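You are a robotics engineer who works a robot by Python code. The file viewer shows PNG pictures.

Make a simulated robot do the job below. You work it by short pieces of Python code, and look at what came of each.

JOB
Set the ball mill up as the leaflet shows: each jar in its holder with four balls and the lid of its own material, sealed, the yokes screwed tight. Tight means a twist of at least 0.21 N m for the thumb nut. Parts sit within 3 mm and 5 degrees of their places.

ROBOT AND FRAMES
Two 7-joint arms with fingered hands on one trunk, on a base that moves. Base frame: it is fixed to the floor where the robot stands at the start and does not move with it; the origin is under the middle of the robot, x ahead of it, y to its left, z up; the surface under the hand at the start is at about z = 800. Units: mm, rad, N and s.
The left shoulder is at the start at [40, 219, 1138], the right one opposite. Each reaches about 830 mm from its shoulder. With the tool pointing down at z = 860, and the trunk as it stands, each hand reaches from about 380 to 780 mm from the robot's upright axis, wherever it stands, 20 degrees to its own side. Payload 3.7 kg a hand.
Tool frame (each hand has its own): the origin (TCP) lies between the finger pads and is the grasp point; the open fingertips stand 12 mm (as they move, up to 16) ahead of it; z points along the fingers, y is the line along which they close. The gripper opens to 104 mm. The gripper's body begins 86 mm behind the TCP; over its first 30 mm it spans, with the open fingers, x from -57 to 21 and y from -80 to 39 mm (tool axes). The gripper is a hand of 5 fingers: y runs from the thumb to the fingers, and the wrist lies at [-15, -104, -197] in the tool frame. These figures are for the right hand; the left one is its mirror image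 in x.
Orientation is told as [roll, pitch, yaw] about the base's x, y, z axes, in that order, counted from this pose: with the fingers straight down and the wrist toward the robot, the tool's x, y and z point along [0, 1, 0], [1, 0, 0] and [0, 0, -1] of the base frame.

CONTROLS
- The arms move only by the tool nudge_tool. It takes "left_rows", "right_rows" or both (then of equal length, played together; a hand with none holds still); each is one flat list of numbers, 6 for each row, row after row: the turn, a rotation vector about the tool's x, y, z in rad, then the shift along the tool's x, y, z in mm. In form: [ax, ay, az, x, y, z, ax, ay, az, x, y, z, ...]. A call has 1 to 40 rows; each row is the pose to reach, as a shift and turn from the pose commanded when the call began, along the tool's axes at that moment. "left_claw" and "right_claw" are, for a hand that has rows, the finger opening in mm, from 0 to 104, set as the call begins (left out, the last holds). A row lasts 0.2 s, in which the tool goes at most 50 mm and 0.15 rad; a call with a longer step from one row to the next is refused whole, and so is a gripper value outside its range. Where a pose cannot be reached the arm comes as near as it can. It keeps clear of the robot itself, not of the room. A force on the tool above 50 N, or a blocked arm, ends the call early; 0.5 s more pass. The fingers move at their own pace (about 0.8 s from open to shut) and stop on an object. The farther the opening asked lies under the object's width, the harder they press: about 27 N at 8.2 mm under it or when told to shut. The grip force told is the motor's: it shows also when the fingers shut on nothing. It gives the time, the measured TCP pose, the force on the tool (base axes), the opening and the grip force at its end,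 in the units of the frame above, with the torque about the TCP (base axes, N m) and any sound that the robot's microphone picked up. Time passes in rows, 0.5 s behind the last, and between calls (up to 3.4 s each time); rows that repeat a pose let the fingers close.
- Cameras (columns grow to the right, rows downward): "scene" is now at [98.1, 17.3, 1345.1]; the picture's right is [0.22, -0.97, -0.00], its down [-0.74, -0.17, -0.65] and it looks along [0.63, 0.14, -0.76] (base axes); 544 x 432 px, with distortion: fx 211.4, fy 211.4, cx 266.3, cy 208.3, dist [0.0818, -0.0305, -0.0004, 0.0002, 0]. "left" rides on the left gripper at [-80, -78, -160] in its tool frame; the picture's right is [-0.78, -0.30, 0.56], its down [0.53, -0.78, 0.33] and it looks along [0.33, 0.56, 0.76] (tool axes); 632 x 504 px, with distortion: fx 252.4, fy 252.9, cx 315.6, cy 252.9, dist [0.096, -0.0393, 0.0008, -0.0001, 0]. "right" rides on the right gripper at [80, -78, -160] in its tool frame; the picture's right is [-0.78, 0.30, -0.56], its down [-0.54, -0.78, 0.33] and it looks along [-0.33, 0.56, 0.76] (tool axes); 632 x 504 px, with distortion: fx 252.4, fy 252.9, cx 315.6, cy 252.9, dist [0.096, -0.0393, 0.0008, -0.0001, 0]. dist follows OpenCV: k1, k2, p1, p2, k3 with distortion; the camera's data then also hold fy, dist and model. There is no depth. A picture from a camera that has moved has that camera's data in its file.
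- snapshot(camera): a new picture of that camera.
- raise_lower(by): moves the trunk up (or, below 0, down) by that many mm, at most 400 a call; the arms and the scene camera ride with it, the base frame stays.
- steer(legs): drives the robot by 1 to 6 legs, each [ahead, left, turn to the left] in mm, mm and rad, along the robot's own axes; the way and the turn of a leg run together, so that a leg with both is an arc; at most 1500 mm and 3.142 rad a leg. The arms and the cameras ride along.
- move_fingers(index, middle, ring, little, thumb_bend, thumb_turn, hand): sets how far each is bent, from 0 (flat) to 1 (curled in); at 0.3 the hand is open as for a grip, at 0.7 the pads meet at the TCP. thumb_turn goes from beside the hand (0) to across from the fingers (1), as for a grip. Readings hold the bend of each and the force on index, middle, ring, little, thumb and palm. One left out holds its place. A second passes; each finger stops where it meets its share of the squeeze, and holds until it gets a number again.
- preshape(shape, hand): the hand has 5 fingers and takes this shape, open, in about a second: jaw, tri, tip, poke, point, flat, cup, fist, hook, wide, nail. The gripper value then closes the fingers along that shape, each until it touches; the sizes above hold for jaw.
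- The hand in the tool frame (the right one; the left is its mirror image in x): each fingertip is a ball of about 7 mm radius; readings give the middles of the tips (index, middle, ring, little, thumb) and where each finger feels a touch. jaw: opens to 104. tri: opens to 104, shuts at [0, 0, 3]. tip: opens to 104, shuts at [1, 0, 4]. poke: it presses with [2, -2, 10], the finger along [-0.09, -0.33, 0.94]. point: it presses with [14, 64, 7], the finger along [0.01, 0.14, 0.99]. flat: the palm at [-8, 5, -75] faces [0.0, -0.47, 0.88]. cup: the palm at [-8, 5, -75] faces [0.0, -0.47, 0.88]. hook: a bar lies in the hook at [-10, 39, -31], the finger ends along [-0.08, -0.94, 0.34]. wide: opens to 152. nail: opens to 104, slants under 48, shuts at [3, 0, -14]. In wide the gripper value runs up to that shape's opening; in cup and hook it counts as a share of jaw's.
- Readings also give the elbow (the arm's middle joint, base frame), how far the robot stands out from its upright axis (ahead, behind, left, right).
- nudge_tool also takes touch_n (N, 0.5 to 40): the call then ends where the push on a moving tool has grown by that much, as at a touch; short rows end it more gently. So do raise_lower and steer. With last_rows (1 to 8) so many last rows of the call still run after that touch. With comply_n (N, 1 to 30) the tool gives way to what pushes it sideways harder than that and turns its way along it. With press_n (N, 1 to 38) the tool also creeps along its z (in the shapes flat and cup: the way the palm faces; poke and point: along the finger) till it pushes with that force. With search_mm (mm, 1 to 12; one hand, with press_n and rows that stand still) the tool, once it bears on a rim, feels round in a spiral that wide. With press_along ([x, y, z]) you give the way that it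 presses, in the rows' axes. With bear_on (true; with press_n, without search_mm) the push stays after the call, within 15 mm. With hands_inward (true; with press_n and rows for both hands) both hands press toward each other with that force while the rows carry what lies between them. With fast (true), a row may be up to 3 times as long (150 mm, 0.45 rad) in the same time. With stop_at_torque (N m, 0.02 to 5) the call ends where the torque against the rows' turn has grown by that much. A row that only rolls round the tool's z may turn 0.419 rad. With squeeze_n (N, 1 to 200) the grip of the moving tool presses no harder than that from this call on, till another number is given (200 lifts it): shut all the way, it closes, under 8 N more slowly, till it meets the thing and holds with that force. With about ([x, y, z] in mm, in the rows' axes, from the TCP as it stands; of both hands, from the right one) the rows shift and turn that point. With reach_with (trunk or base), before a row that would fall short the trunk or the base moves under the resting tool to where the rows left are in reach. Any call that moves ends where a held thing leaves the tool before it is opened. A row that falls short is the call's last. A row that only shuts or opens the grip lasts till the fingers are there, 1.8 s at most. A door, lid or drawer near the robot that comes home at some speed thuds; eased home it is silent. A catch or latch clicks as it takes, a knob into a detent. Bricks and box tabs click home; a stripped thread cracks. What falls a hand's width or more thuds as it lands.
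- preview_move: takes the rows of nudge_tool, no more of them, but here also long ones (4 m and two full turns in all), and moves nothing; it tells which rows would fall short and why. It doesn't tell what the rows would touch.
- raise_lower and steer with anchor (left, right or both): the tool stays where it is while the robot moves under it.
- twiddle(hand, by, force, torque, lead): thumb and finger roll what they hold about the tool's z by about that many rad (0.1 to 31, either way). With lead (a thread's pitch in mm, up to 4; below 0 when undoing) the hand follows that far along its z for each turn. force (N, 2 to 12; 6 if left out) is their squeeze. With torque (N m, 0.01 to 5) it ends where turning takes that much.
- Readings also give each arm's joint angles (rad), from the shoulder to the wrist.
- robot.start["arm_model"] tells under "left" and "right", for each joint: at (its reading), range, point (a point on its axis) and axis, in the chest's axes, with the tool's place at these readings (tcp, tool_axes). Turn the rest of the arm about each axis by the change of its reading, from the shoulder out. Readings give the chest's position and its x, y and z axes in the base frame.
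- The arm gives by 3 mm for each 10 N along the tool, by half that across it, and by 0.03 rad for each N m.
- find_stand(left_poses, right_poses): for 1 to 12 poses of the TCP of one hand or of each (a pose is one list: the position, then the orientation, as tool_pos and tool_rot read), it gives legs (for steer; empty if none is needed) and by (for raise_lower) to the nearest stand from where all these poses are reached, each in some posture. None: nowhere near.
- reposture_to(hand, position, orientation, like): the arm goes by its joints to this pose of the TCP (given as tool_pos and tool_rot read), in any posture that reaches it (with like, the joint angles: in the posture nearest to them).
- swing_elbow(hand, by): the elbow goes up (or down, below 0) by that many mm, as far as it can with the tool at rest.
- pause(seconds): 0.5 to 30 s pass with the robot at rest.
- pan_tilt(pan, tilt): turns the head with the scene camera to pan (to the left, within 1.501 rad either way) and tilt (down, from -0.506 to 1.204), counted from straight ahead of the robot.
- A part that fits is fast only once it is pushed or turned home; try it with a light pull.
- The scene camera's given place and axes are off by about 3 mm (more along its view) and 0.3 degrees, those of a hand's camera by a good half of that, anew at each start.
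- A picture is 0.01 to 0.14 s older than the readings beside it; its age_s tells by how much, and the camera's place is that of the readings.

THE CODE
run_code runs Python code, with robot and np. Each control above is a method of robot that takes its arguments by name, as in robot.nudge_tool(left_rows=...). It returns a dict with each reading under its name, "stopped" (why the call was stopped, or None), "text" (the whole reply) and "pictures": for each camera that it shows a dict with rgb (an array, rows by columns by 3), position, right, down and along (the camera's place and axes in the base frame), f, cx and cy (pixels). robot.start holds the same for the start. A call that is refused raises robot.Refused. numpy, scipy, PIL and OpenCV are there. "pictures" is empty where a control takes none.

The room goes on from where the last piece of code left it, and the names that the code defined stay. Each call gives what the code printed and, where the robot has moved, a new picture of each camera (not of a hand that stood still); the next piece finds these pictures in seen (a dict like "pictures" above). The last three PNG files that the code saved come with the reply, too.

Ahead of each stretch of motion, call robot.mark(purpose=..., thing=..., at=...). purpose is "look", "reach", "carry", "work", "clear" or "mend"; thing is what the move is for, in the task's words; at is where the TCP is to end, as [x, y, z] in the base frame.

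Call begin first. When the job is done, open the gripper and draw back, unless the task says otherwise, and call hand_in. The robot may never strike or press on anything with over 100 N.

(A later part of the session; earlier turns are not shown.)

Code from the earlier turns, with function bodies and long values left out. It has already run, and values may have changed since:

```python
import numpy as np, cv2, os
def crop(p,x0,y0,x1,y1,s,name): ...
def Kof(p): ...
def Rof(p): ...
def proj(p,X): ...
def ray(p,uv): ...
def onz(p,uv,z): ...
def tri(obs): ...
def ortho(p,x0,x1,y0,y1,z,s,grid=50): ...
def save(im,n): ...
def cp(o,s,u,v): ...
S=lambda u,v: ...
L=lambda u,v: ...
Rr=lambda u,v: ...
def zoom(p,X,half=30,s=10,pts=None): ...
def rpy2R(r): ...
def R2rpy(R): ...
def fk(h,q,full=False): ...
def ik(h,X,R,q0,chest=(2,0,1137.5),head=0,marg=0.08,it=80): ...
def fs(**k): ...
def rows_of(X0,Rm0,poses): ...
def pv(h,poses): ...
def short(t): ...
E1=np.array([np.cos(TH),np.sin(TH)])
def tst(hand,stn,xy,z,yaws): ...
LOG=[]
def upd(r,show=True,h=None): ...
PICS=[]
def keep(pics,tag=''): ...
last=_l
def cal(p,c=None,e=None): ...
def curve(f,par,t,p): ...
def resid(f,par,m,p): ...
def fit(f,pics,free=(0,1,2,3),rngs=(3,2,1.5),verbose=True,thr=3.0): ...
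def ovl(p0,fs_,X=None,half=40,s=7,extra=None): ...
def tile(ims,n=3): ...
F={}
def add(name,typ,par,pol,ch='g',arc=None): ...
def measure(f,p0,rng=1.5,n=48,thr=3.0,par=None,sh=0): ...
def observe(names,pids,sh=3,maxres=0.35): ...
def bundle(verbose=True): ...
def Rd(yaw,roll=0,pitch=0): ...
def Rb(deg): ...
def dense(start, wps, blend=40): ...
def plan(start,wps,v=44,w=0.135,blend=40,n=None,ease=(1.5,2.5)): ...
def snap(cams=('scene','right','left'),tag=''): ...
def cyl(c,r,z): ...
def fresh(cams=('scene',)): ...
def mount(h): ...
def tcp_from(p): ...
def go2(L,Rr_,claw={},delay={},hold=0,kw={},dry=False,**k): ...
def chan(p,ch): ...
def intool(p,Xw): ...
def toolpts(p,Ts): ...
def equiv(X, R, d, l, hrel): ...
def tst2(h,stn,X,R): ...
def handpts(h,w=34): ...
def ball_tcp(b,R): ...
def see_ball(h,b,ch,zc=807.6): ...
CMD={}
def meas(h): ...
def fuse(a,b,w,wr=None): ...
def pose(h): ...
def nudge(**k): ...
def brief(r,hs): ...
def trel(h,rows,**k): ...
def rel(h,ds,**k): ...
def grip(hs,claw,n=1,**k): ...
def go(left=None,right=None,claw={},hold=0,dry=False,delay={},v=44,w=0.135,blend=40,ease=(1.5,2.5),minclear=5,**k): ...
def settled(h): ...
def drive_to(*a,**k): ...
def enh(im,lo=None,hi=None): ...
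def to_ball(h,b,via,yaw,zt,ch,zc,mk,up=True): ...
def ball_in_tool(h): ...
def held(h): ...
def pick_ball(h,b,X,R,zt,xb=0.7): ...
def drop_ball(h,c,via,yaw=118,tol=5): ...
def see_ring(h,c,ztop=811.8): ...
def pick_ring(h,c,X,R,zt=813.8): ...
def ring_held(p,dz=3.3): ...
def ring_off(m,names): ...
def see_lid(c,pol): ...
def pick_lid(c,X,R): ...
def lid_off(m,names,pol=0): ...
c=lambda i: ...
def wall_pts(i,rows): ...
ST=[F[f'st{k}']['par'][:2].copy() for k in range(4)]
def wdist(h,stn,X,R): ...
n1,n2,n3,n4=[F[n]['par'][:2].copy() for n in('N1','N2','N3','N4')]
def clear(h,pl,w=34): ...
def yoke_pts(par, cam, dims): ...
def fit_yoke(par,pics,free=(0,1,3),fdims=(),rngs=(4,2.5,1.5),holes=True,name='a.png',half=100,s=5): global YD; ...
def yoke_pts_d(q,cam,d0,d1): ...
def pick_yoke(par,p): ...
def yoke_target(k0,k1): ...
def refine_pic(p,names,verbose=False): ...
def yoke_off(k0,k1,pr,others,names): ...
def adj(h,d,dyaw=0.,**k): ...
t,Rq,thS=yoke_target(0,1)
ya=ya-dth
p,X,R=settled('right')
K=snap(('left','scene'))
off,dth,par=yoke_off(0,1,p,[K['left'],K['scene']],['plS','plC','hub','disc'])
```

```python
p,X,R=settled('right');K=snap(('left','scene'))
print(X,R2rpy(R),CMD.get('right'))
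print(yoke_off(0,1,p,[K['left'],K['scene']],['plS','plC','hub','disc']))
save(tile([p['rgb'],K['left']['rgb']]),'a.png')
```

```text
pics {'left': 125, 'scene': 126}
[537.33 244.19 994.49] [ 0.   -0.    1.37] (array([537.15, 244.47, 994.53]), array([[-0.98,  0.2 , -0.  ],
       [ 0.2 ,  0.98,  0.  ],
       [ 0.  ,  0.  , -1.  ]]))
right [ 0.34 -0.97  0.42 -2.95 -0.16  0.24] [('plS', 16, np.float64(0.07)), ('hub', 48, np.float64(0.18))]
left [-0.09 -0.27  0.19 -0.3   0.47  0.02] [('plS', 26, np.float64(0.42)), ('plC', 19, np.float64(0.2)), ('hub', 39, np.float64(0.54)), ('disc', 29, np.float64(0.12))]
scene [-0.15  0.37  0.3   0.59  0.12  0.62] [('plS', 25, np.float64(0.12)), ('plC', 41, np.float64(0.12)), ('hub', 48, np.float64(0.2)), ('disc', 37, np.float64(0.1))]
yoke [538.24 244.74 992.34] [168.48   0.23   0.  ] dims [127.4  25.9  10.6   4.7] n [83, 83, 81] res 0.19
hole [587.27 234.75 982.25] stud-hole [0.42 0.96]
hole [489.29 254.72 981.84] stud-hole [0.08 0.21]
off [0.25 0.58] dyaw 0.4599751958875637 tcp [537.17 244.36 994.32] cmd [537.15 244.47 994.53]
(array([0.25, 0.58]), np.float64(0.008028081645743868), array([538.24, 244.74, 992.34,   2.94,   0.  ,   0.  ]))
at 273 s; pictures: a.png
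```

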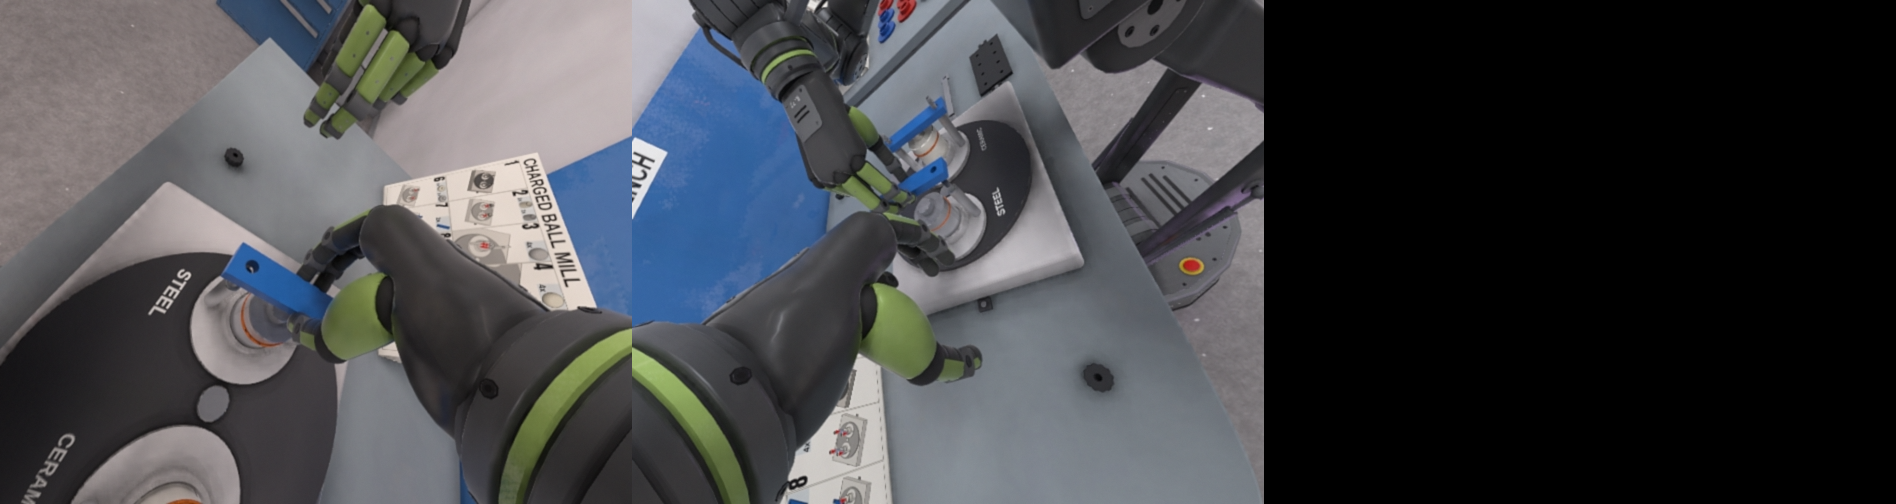

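```python
robot.mark(purpose='carry',thing='yoke for the steel jar',at=[537.2,244.6,963.5])
R=pose('right')[1]
w=R.T@np.array([0,0,np.radians(0.3)])
rows=[np.r_[w*min(1,0.6+0.4*i),R.T@np.array([-0.1,0.25,-k])] for i,k in enumerate((0.7,1.7,2.7,3.7,5,6.5,8))]
r=trel('right',rows,touch_n=2)
p,X,R=settled('right');K=snap(('left','scene'))
print(yoke_off(0,1,p,[K['left'],K['scene']],['plS','plC','hub','disc']))
```

```text
t=274.5 | right [537.9, 246.0, 987.6] [0.002, 0.001, 1.378] F[-0.1, 0.8, -0.4] T[-0.02, -0.01, 0.02] w=22.6 g=13.5 ff=[5.4, 5.5, 0.1, 0.0, 10.7, 0.1] 
pics {'left': 128, 'scene': 129}
right [ 0.15 -0.78  0.3  -0.86 -0.24 -0.09] [('hub', 48, np.float64(0.14))]
left [-0.07 -0.18  0.11 -0.28  0.74 -0.01] [('plS', 27, np.float64(0.46)), ('plC', 21, np.float64(0.15)), ('hub', 38, np.float64(0.54)), ('disc', 31, np.float64(0.14))]
scene [-0.12  0.29  0.15  0.63  0.06  0.28] [('plS', 22, np.float64(0.12)), ('plC', 41, np.float64(0.1)), ('hub', 48, np.float64(0.19)), ('disc', 39, np.float64(0.11))]
yoke [539.36 244.38 985.66] [168.77   0.23   0.  ] dims [127.4  25.9  10.6   4.7] n [82, 80, 83] res 0.2
hole [588.45 234.64 975.56] stud-hole [-0.76  1.07]
hole [490.36 254.11 975.16] stud-hole [-1.    0.82]
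off [-0.88  0.94] dyaw 0.16883772064781152 tcp [538.19 244.72 987.63] cmd [537.68 245.07 987.21]
(array([-0.88,  0.94]), np.float64(0.0029467741268667247), array([539.36, 244.38, 985.66,   2.95,   0.  ,   0.  ]))
at 275 s; pictures: scene, right, a.png
```

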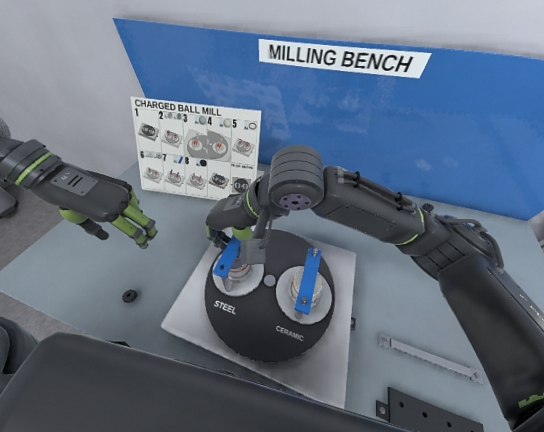

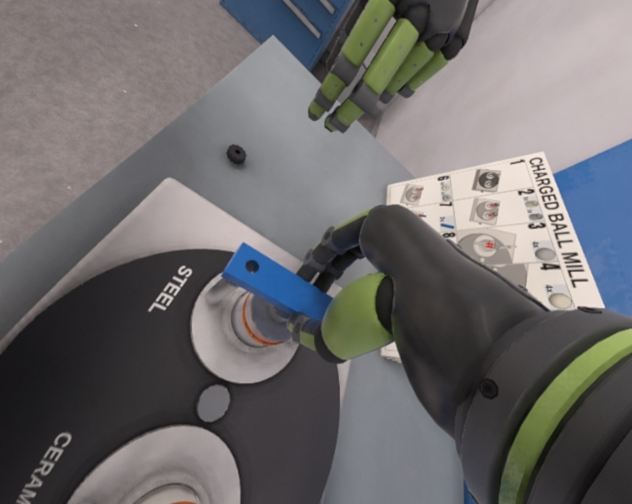

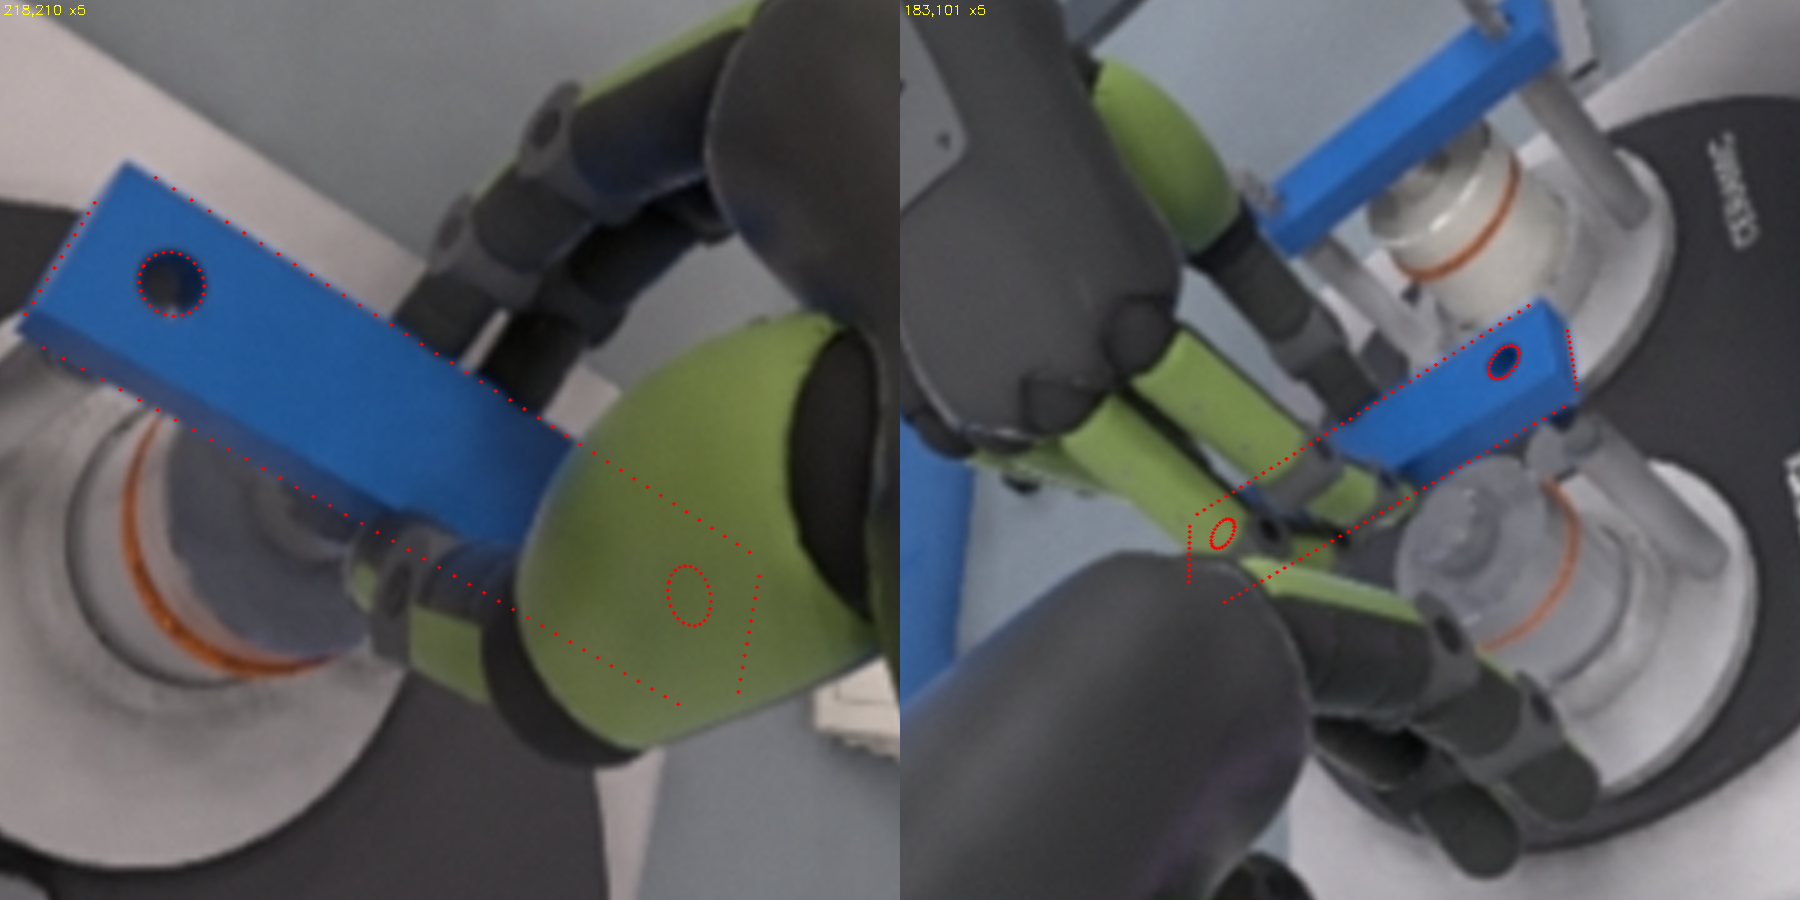

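```python
r=rel('right',[[-0.3*min(1,k/8),0.3*min(1,k/8),-k] for k in(3,7,11,15,19,22,24,25.5,27)],touch_n=4)
p,X,R=settled('right');K=snap(('left','scene'))
print(yoke_off(0,1,p,[K['left'],K['scene']],['plS','plC','hub','disc']))
```

```text
t=277.0 STOP[stopped in row 9 (right hand): the force on the tool changed by as much as was asked; the commanded pose now l] | right [537.6, 244.8, 963.4] [0.002, 0.001, 1.378] F[1.2, 1.5, 1.1] T[0.02, -0.01, 0.07] w=22.9 g=14.2 ff=[6.2, 5.5, 0.1, 0.0, 11.2, 0.0] 
pics {'left': 131, 'scene': 132}
right [ 1.24  1.28  1.66  0.26 -0.91 -0.03] [('plS', 26, np.float64(0.11)), ('hub', 48, np.float64(0.2)), ('disc', 17, np.float64(0.12))]
left [-2.89 -4.18  0.53  1.04  0.39 -1.86] [('plS', 23, np.float64(0.83)), ('plC', 27, np.float64(0.12)), ('disc', 33, np.float64(0.3))]
scene [ 0.25 -0.03 -0.53 -0.08 -0.82 -2.63] [('plS', 34, np.float64(0.38)), ('plC', 41, np.float64(0.08)), ('hub', 48, np.float64(0.12)), ('disc', 39, np.float64(0.09))]
yoke [538.01 244.3  962.78] [168.87   0.15   0.  ] dims [127.4  25.9  10.6   4.7] n [72, 69, 73] res 0.2
hole [587.1  234.64 952.61] stud-hole [0.59 1.06]
hole [488.98 253.95 952.35] stud-hole [0.38 0.98]
off [0.49 1.02] dyaw 0.0703364412179456 tcp [536.71 245.63 963.34] cmd [537.29 245.09 963.38]
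(array([0.49, 1.02]), np.float64(0.0012276024833886012), array([538.01, 244.3 , 962.78,   2.95,   0.  ,   0.  ]))
at 277 s; pictures: scene, right, a.png
```

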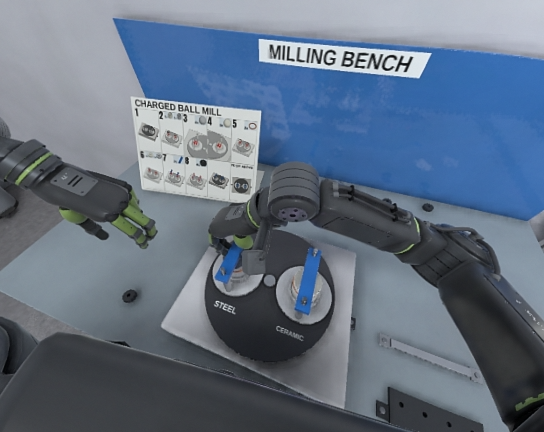

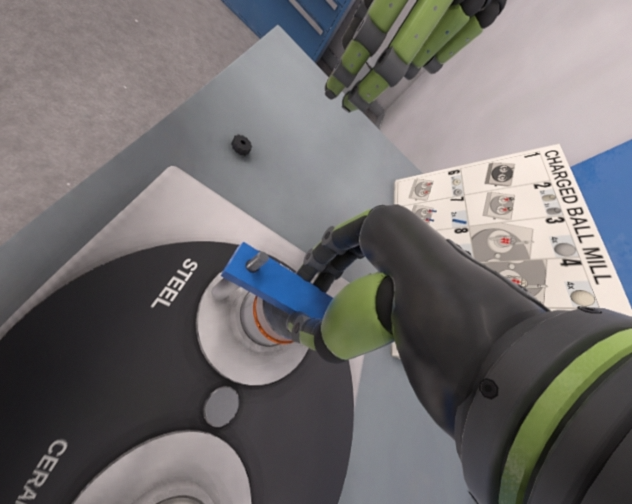

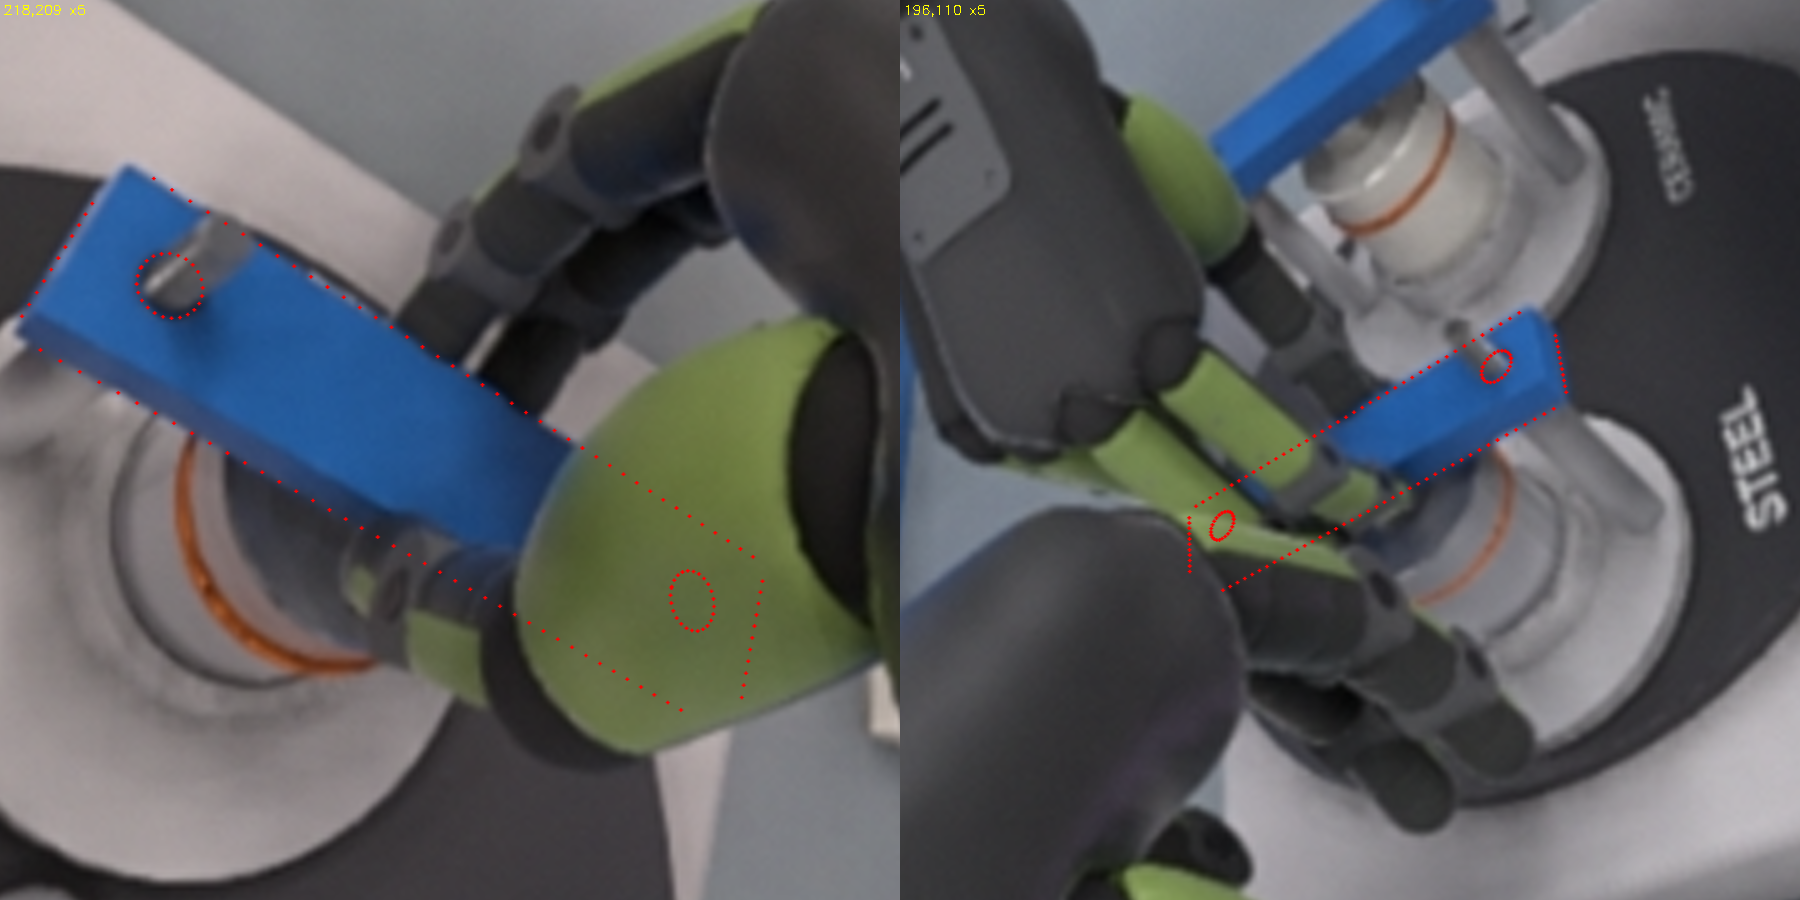

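```python
it=PICS.items() if isinstance(PICS,dict) else enumerate(PICS)
Lc=np.array([900,400,900.])
out=[]
for i,p in it:
    try:
        q=cal(p);v=Lc-q['position'];d=np.linalg.norm(v);c=v@q['along']/d
        if c>0.6: out.append((round(d),i,p['cam'],round(c,2),p.get('tag')))
    except Exception as e: pass
print(sorted(out)[:25])
```

```text
[(334, 14, 'left', np.float64(0.82), 'jars gripped'), (350, 11, 'left', np.float64(0.9), 'above jars'), (375, 41, 'right', np.float64(0.87), 'stand2'), (387, 113, 'right', np.float64(0.8), 'settled'), (387, 114, 'right', np.float64(0.76), 'settled'), (464, 17, 'left', np.float64(0.89), 'jarS above'), (464, 20, 'left', np.float64(0.89), ''), (464, 23, 'left', np.float64(0.89), 'jarS seated'), (505, 22, 'right', np.float64(0.62), 'jarS seated'), (509, 19, 'right', np.float64(0.64), ''), (509, 77, 'right', np.float64(0.65), 'settled'), (512, 16, 'right', np.float64(0.65), 'jarS above'), (513, 87, 'right', np.float64(0.66), 'settled'), (513, 90, 'right', np.float64(0.66), 'settled'), (514, 76, 'right', np.float64(0.66), 'settled'), (516, 73, 'right', np.float64(0.66), 'settled'), (518, 86, 'right', np.float64(0.67), 'settled'), (524, 56, 'right', np.float64(0.73), 'settled'), (527, 49, 'right', np.float64(0.72), ''), (527, 50, 'right', np.float64(0.72), ''), (528, 45, 'right', np.float64(0.72), 'settled'), (528, 48, 'right', np.float64(0.72), 'settled'), (530, 33, 'left', np.float64(0.85), 'S2 down'), (530, 36, 'left', np.float64(0.85), ''), (530, 37, 'right', np.float64(0.76), 'settled')]
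at 277 s; pictures: none, as the robot has not moved
```

```python
def rectL(p,s=3):
    q=cal(p);o=np.array([957,257,1065.]);b=np.array([808,262,803.]);v=(b-o)/np.linalg.norm(b-o);u=np.cross(np.cross(v,[0,1,0]),v);u/=np.linalg.norm(u)
    U,V=np.meshgrid(np.arange(430,-20,-1/s),np.arange(-10,320,1/s))
    P=o+U[...,None]*u+V[...,None]*v
    uv=proj(q,P.reshape(-1,3)).reshape(*U.shape,2).astype(np.float32)
    return cv2.remap(p['rgb'],uv[...,0],uv[...,1],cv2.INTER_CUBIC)
save(rectL(PICS[41]),'a.png');save(rectL(PICS[14]),'b.png');save(rectL(PICS[113]),'c.png')
```

```text
at 277 s; pictures: a.png, b.png, c.png
```

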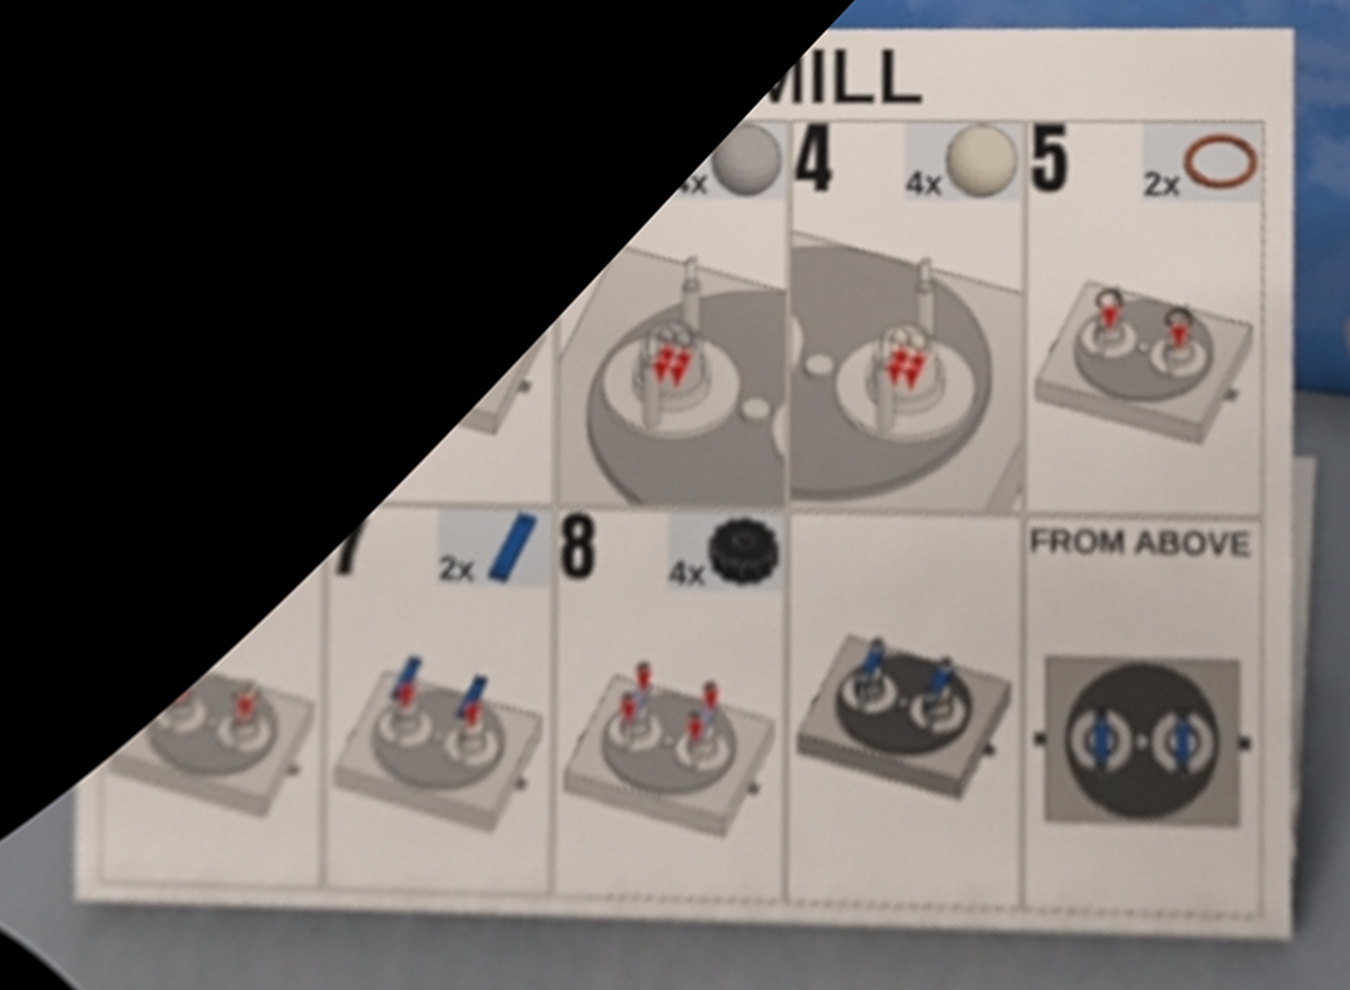

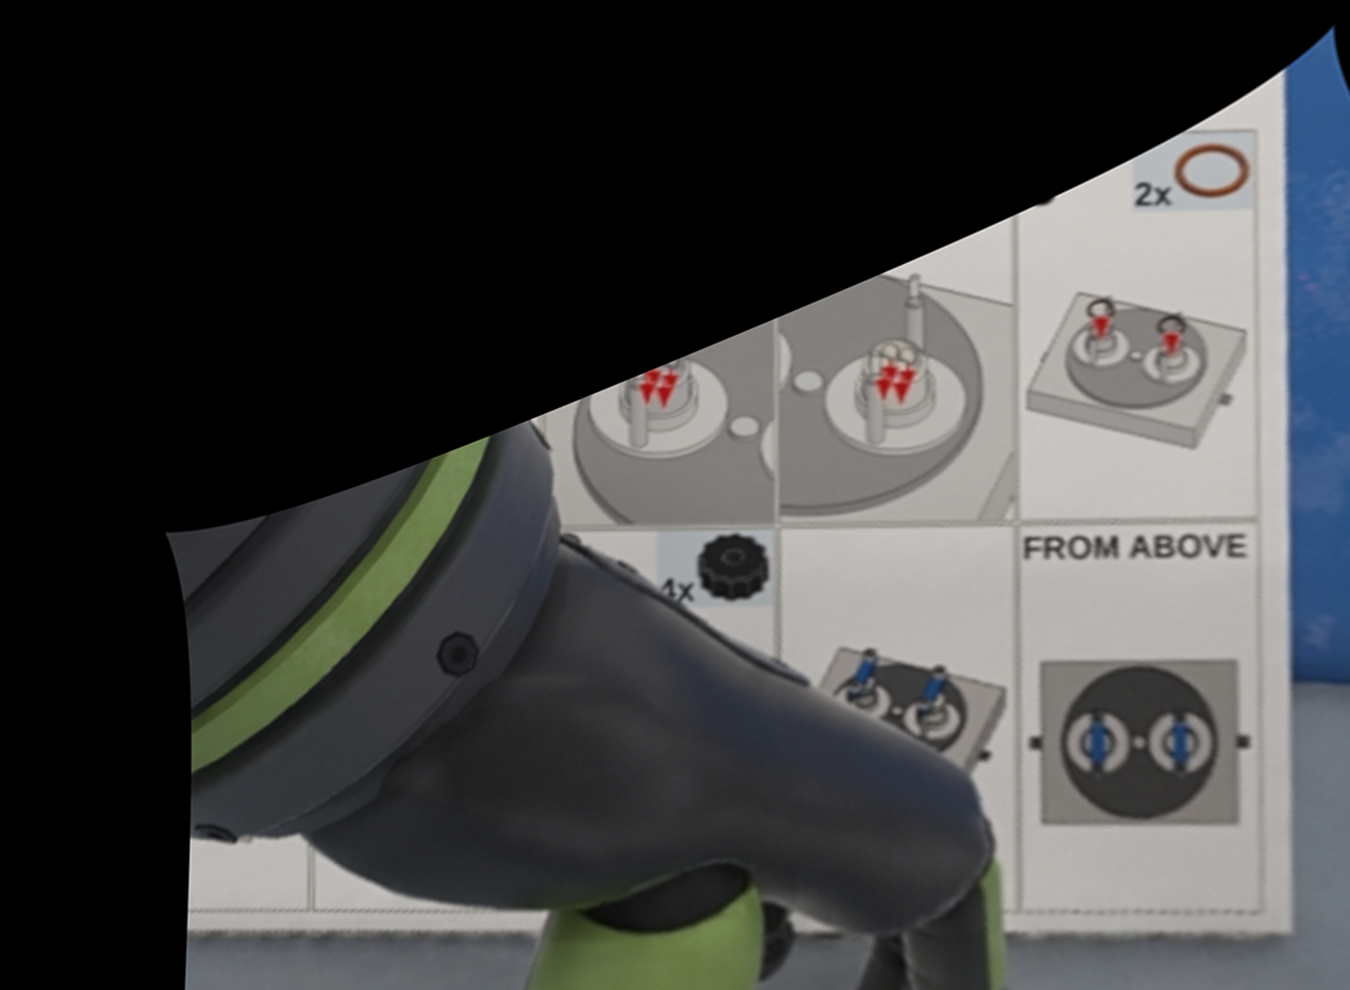

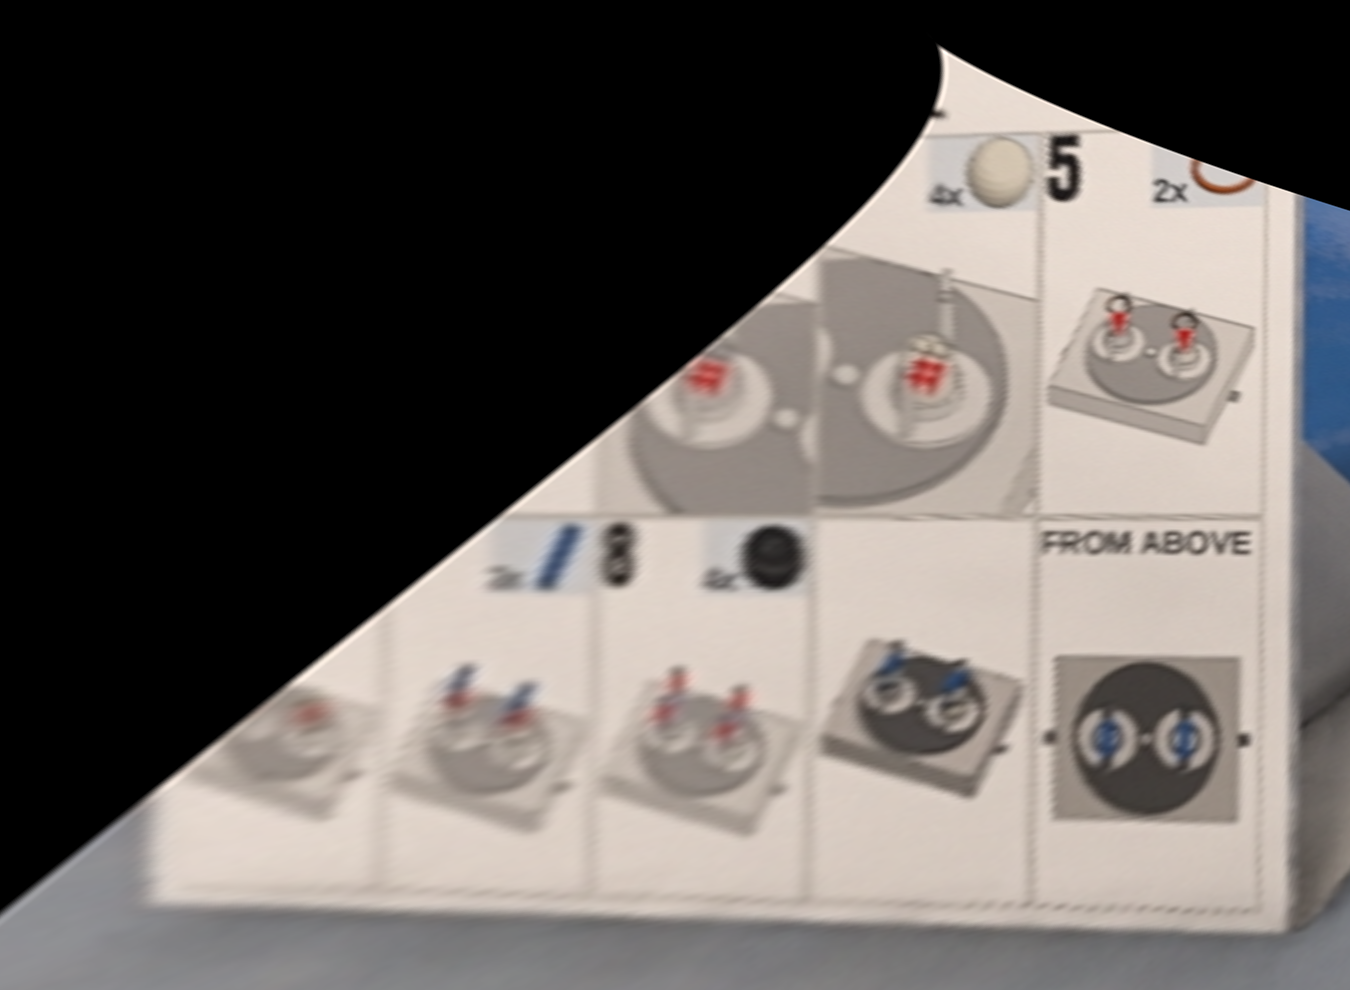

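```python
print(LOG[-1]['text'])
print([ (i,l['text'][:0],l.get('time_s')) for i,l in enumerate(LOG) if 'shape' in l['text']][:5])
for h in('right','left'):
    sg=1 if h=='right' else -1
    for k in range(4):
        out=[]
        for a in (45,60,75,90,105,120,135,150):
            t=pv(h,[(np.r_[ST[k],1020.],Rb(sg*a)),(np.r_[ST[k],975.],Rb(sg*a))])['text'].split('\n')[0]
            out.append((sg*a,short(t),wdist(h,(203,176,6.9),np.r_[ST[k],975.],Rb(sg*a))))
        print(h,k,out)
```

```text
taken
[(0, '', 6.1), (1, '', 7.0), (2, '', 7.9), (3, '', 10.9), (4, '', 13.2)]
right 0 [(45, 'ok', 357), (60, 'ok', 360), (75, 'ok', 372), (90, 'ok', 392), (105, 'ok', 416), (120, 'ok', 443), (135, 'ok', 470), (150, 'ok', 496)]
right 1 [(45, 'ok', 312), (60, 'ok', 308), (75, 'ok', 314), (90, 'ok', 328), (105, 'ok', 349), (120, 'ok', 375), (135, 'ok', 402), (150, 'ok', 429)]
right 2 [(45, 'ok', 242), (60, 'ok', 256), (75, 'ok', 276), (90, 'ok', 302), (105, 'ok', 329), (120, 'ok', 356), (135, 'ok', 381), (150, 'ok', 404)]
right 3 [(45, 'j4', 169), (60, 'j4', 175), (75, 'j4', 191), (90, 'j4', 213), (105, 'ok', 239), (120, 'ok', 267), (135, 'ok', 293), (150, 'ok', 318)]
left 0 [(-45, 'ok', 257), (-60, 'ok', 282), (-75, 'ok', 309), (-90, 'ok', 336), (-105, 'ok', 362), (-120, 'ok', 384), (-135, 'ok', 402), (-150, 'ok', 416)]
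left 1 [(-45, 'j4', 158), (-60, 'j4', 184), (-75, 'j4', 211), (-90, 'ok', 238), (-105, 'ok', 262), (-120, 'ok', 284), (-135, 'ok', 302), (-150, 'ok', 316)]
left 2 [(-45, 'other a', 287), (-60, 'other a', 303), (-75, 'other a', 325), (-90, 'other a', 351), (-105, 'other a', 378), (-120, 'other a', 405), (-135, 'other a', 430), (-150, 'other a', 451)]
left 3 [(-45, 'j4', 204), (-60, 'j4', 215), (-75, 'j4', 234), (-90, 'j4', 258), (-105, 'other a', 285), (-120, 'other a', 312), (-135, 'other a', 338), (-150, 'other a', 361)]
at 277 s; pictures: scene
```

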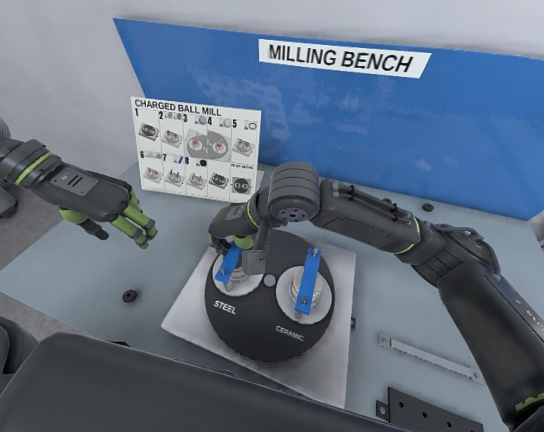

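```python
print(n1,n2,n3,n4)
for a in(0,15,30,45,60):
    t=pv('right',[(np.r_[n2[:2],900.],Rb(a)),(np.r_[n2[:2],814.],Rb(a))])['text'].split('\n')[0]
    print(a,short(t),wdist('right',(203,176,6.9),np.r_[n2[:2],815.],Rb(a)))
X,R=pose('right')
wr=[(X+[0,0,52],R,15),(np.r_[n2[:2]-25*E1,985.],Rb(30),80),(np.r_[n2[:2]-12*E1,870.],Rb(20))]
wl=[(np.r_[n4[:2],870.],Rb(-90))]
go(left=wl,right=wr,claw={'right':44,'left':50},dry=True);
print([k for k in last.keys()])
print(last['left_tool_pos'],[ (k,last[k]) for k in last if 'tips' in k or 'bend' in k])
```

```text
[958.82   7.91] [ 885.71 -188.7 ] [ 883.5  -315.07] [461.58 507.16]
0 ok 550
15 ok 558
30 ok 573
45 ok 594
60 stretch 619
rows 18 {'left': {'leaf': (321, 17, 8), 'wall': (501, 0, 6), 'post': (138, 1, 2), 'mill': (76, 14, 2), 'wrist': (305, 342)}, 'right': {'leaf': (246, 6, 3), 'wall': (28, 17, 3), 'post': (21, 2, 1), 'mill': (88, 0, 1), 'wrist': (353, 542)}} every row is in reach
['stopped', 'text', 'time_s', 'left_tool_pos', 'left_tool_rot', 'left_wrist_force', 'left_torque', 'left_width', 'left_gripper_force', 'left_shape', 'left_bend', 'left_finger forces', 'left_fingertips', 'left_joint angles', 'left_elbow', 'right_tool_pos', 'right_tool_rot', 'right_wrist_force', 'right_torque', 'right_width', 'right_gripper_force', 'right_shape', 'right_bend', 'right_finger forces', 'right_fingertips', 'right_joint angles', 'right_elbow', 'trunk travel left (down, up)', 'robot x, y, heading', 'stands out', 'chest position', 'chest axes', 'head pan, tilt', 'pictures', 'arm_model', "left joints allow a turn about the tool's z of", "right joints allow a turn about the tool's z of", 'left_mean force', 'left_touch', 'right_mean force', 'right_touch', 'taken', 'stopped in row 11 (right hand)', 'stopped in row 11 (left hand)', 'stopped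 in row 5 (right hand)', 'stopped in row 8 (right hand)', 'stopped in row 7 (right hand)', 'stopped in row 10 (right hand)', 'stopped in row 9 (right hand)', 'stopped in row 6 (right hand)']
[503.9, 435.3, 1026.0] [('left_bend', [0.45, 0.45, 0.95, 0.96, 0.45, 1.0]), ('left_fingertips', [[-9.1, 39.1, 4.1], [8.6, 38.5, 4.3], [24.9, -6.7, -55.7], [37.3, -8.0, -62.8], [0.0, -40.3, 3.0]]), ('right_bend', [0.63, 0.63, 1.0, 1.0, 0.62, 1.0]), ('right_fingertips', [[7.4, 17.1, 3.2], [-8.6, 16.2, 2.6], [-25.0, -4.6, -66.2], [-37.0, -6.4, -70.0], [0.0, -18.0, 2.6]])]
at 277 s; pictures: scene
```

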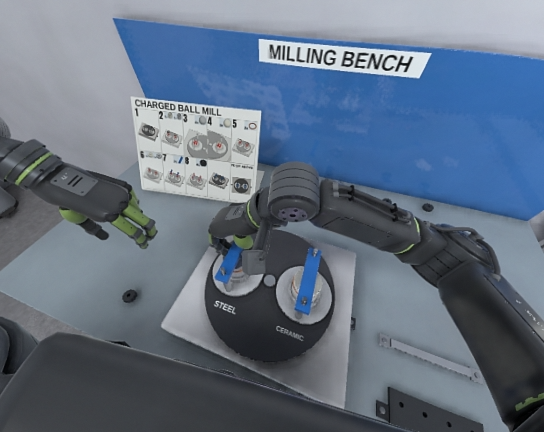

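```python
robot.mark(purpose='clear',thing='yoke for the steel jar',at=[537,245,1015])
grip(['right'],44)
X,R=pose('right')
wr=[(X+[0,0,54],R,12),(np.r_[n2[:2]-25*E1,985.],Rb(30),80),(np.r_[n2[:2]-14*E1,868.],Rb(20))]
wl=[(np.r_[n4[:2],868.],Rb(-90))]
robot.mark(purpose='reach',thing='thumb nuts',at=[float(v) for v in wr[-1][0]])
go(left=wl,right=wr,delay={'left':6},ease=(2.5,2.5))
for h in('left','right'):
    r=upd(robot.preshape(shape='tip',hand=h),h=h);print(last[h+'_fingertips'])
pl_,Xl,Rl=settled('left');pr_,Xr,Rr=settled('right');K=snap(('scene',))
save(tile([ovl(pl_,[F['N4']],half=40,s=8,extra=curve(cyl(n4,13.5,816),np.r_[n4,816,13.5],np.linspace(0,6.28,40),pl_)),ovl(pr_,[F['N2']],half=40,s=8,extra=curve(cyl(n2,13.5,816),np.r_[n2,816,13.5],np.linspace(0,6.28,40),pr_))],2),'a.png')
```

```text
t=278.5 | right [536.0, 244.9, 963.1] [0.002, 0.001, 1.378] F[1.0, 0.0, -0.3] T[0.0, -0.01, 0.02] w=44.7 g=0.1 ff=[0.1, 0.1, 0.0, 0.0, 0.0, 0.1] 
rows 18 {'left': {'leaf': (320, 16, 8), 'wall': (500, 5, 6), 'post': (134, 7, 2), 'mill': (72, 15, 2), 'wrist': (305, 343)}, 'right': {'leaf': (247, 6, 3), 'wall': (30, 17, 3), 'post': (26, 3, 0), 'mill': (83, 0, 1), 'wrist': (353, 540)}} 
t=282.5 | left [461.9, 507.0, 868.7] [0.002, -0.004, -1.75] F[0.2, 0.8, 0.3] T[-0.01, 0.0, -0.04] w=64.2 g=0.2 ff=[0.0, 0.1, 0.0, 0.1, 0.1, 0.0] | right [870.3, -187.0, 866.9] [0.001, -0.002, 0.157] F[-0.4, -0.2, 0.2] T[0.02, -0.01, -0.01] w=44.5 g=0.1 ff=[0.0, 0.1, 0.0, 0.0, 0.1, 0.1] 
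t=283.4 stopped=None
 left: [461.9, 507.3, 868.7] [0.002, -0.004, -1.75] F[0.0, -1.0, -1.2] T[0.01, -0.01, -0.01] w=95.6 g=0.1 ff=[0.1, 0.0, 0.0, 0.0, 0.1, 0.0] 
[[0.0, 58.6, 1.9], [9.2, -4.1, -43.1], [24.9, -6.7, -55.7], [37.3, -8.0, -62.8], [0.0, -60.1, 2.7]]
t=284.3 stopped=None
 right: [871.3, -187.5, 867.9] [0.001, -0.002, 0.157] F[0.0, 0.3, -0.1] T[-0.03, -0.03, 0.02] w=97.9 g=0.0 ff=[0.0, 0.0, 0.0, 0.0, 0.0, 0.0] 
[[-0.8, 57.7, 1.7], [-9.4, -3.3, -45.2], [-24.8, -6.8, -55.3], [-36.0, -7.8, -62.2], [0.4, -59.1, 1.7]]
pics {'scene': 135}
at 285 s; pictures: scene, right, left, a.png
```

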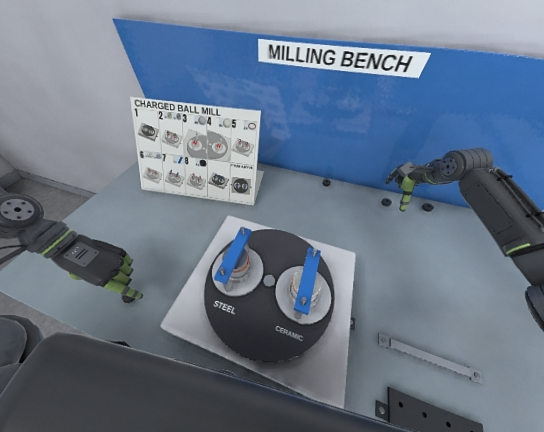

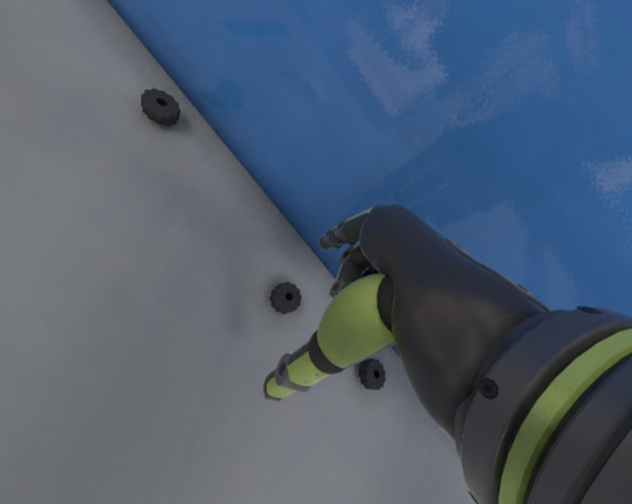

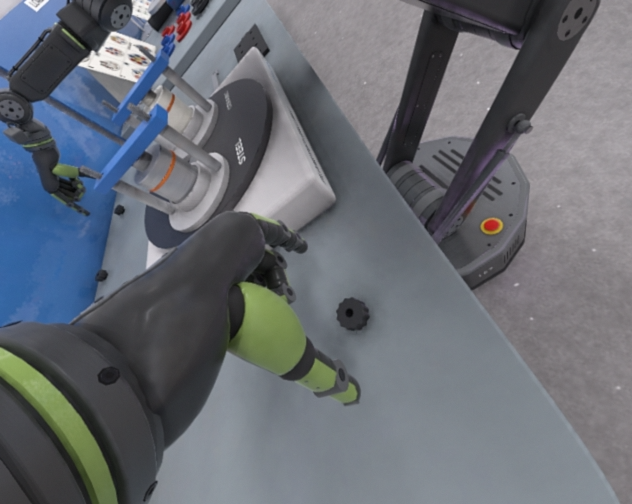

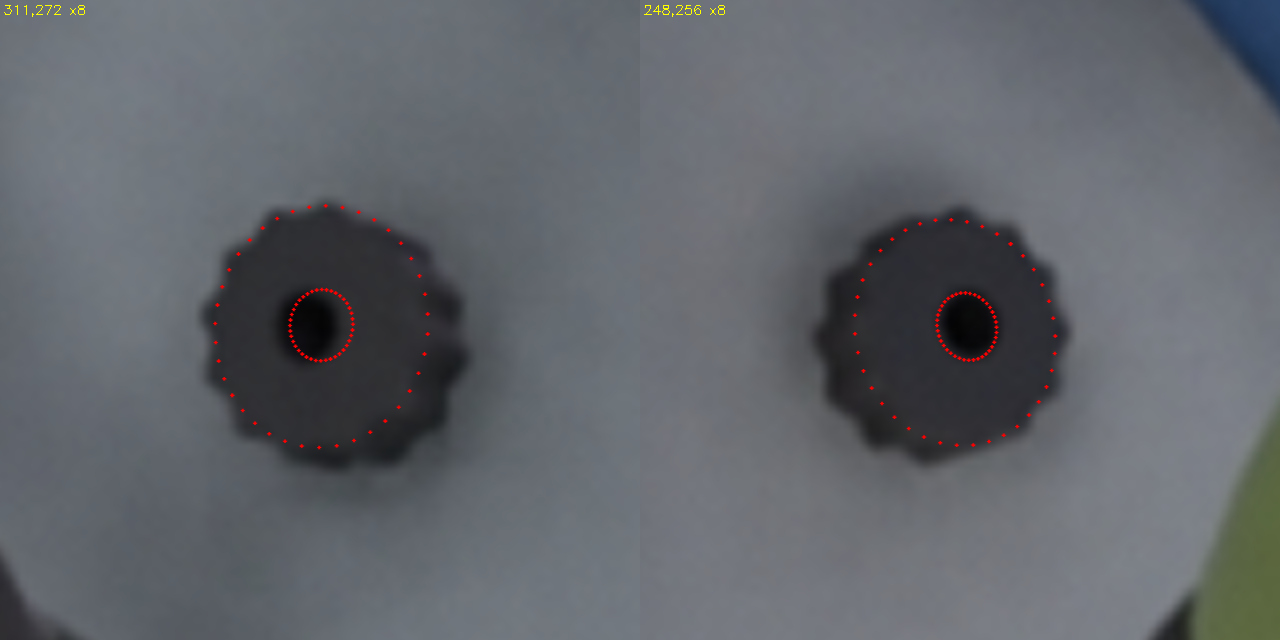

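```python
def views(X,maxd=420,minc=0.6):
    o=[]
    for i,p in (PICS.items() if isinstance(PICS,dict) else enumerate(PICS)):
        q=cal(p);v=np.array(X)-q['position'];d=np.linalg.norm(v)
        if v@q['along']/d>minc and d<maxd:
            uv=proj(q,X)[0];H,W=p['rgb'].shape[:2]
            if 15<uv[0]<W-15 and 15<uv[1]<H-15:o.append((round(d),i,p['cam'],round(np.degrees(np.arcsin(-v[2]/d)))))
    return sorted(o)
for nm,n in(('n1',n1),('n2',n2),('n3',n3),('n4',n4)):print(nm,views(np.r_[n,816.]))
print(pl_['id'],pr_['id'],F['N4'])
ims=[]
for n in(n1,n2,n3): ims.append(enh(zoom(cal(pr_),np.r_[n,812.],28,10)))
for i in(125,131,pl_['id']): ims.append(enh(zoom(cal(PICS[i]),np.r_[n4,812.],28,10)))
save(tile(ims,3),'a.png')
```

```text
n1 [(250, 32, 'right', 39), (258, 59, 'right', 43), (273, 34, 'right', 44), (275, 25, 'right', 45), (275, 28, 'right', 45), (277, 30, 'right', 45), (308, 134, 'right', 44), (335, 13, 'right', 32), (365, 10, 'right', 40)]
n2 [(248, 134, 'right', 60), (288, 91, 'right', 42), (346, 32, 'right', 27), (365, 34, 'right', 31), (367, 25, 'right', 32), (367, 28, 'right', 32), (369, 30, 'right', 32), (371, 13, 'right', 29), (393, 100, 'right', 24), (401, 10, 'right', 36), (406, 99, 'right', 27)]
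n3 [(307, 134, 'right', 44), (309, 91, 'right', 39), (320, 84, 'right', 30), (338, 81, 'right', 34), (338, 82, 'right', 34)]
n4 [(242, 133, 'left', 62), (373, 116, 'left', 83), (373, 119, 'left', 83), (373, 122, 'left', 83), (373, 125, 'left', 83), (373, 128, 'left', 83), (374, 131, 'left', 83), (390, 33, 'left', 86), (390, 36, 'left', 86), (390, 39, 'left', 86), (406, 102, 'left', 74), (406, 105, 'left', 74), (406, 108, 'left', 74), (406, 111, 'left', 74), (409, 52, 'left', 72), (409, 75, 'left', 72), (409, 85, 'left', 73), (409, 92, 'left', 73), (410, 88, 'left', 72), (411, 42, 'left', 72)]
133 134 {'name': 'N4', 'type': 'circle', 'par': array([461.58, 507.16, 815.22,   4.  ]), 'pol': 1, 'ch': 'g', 'arc': None}
at 285 s; pictures: a.png
```

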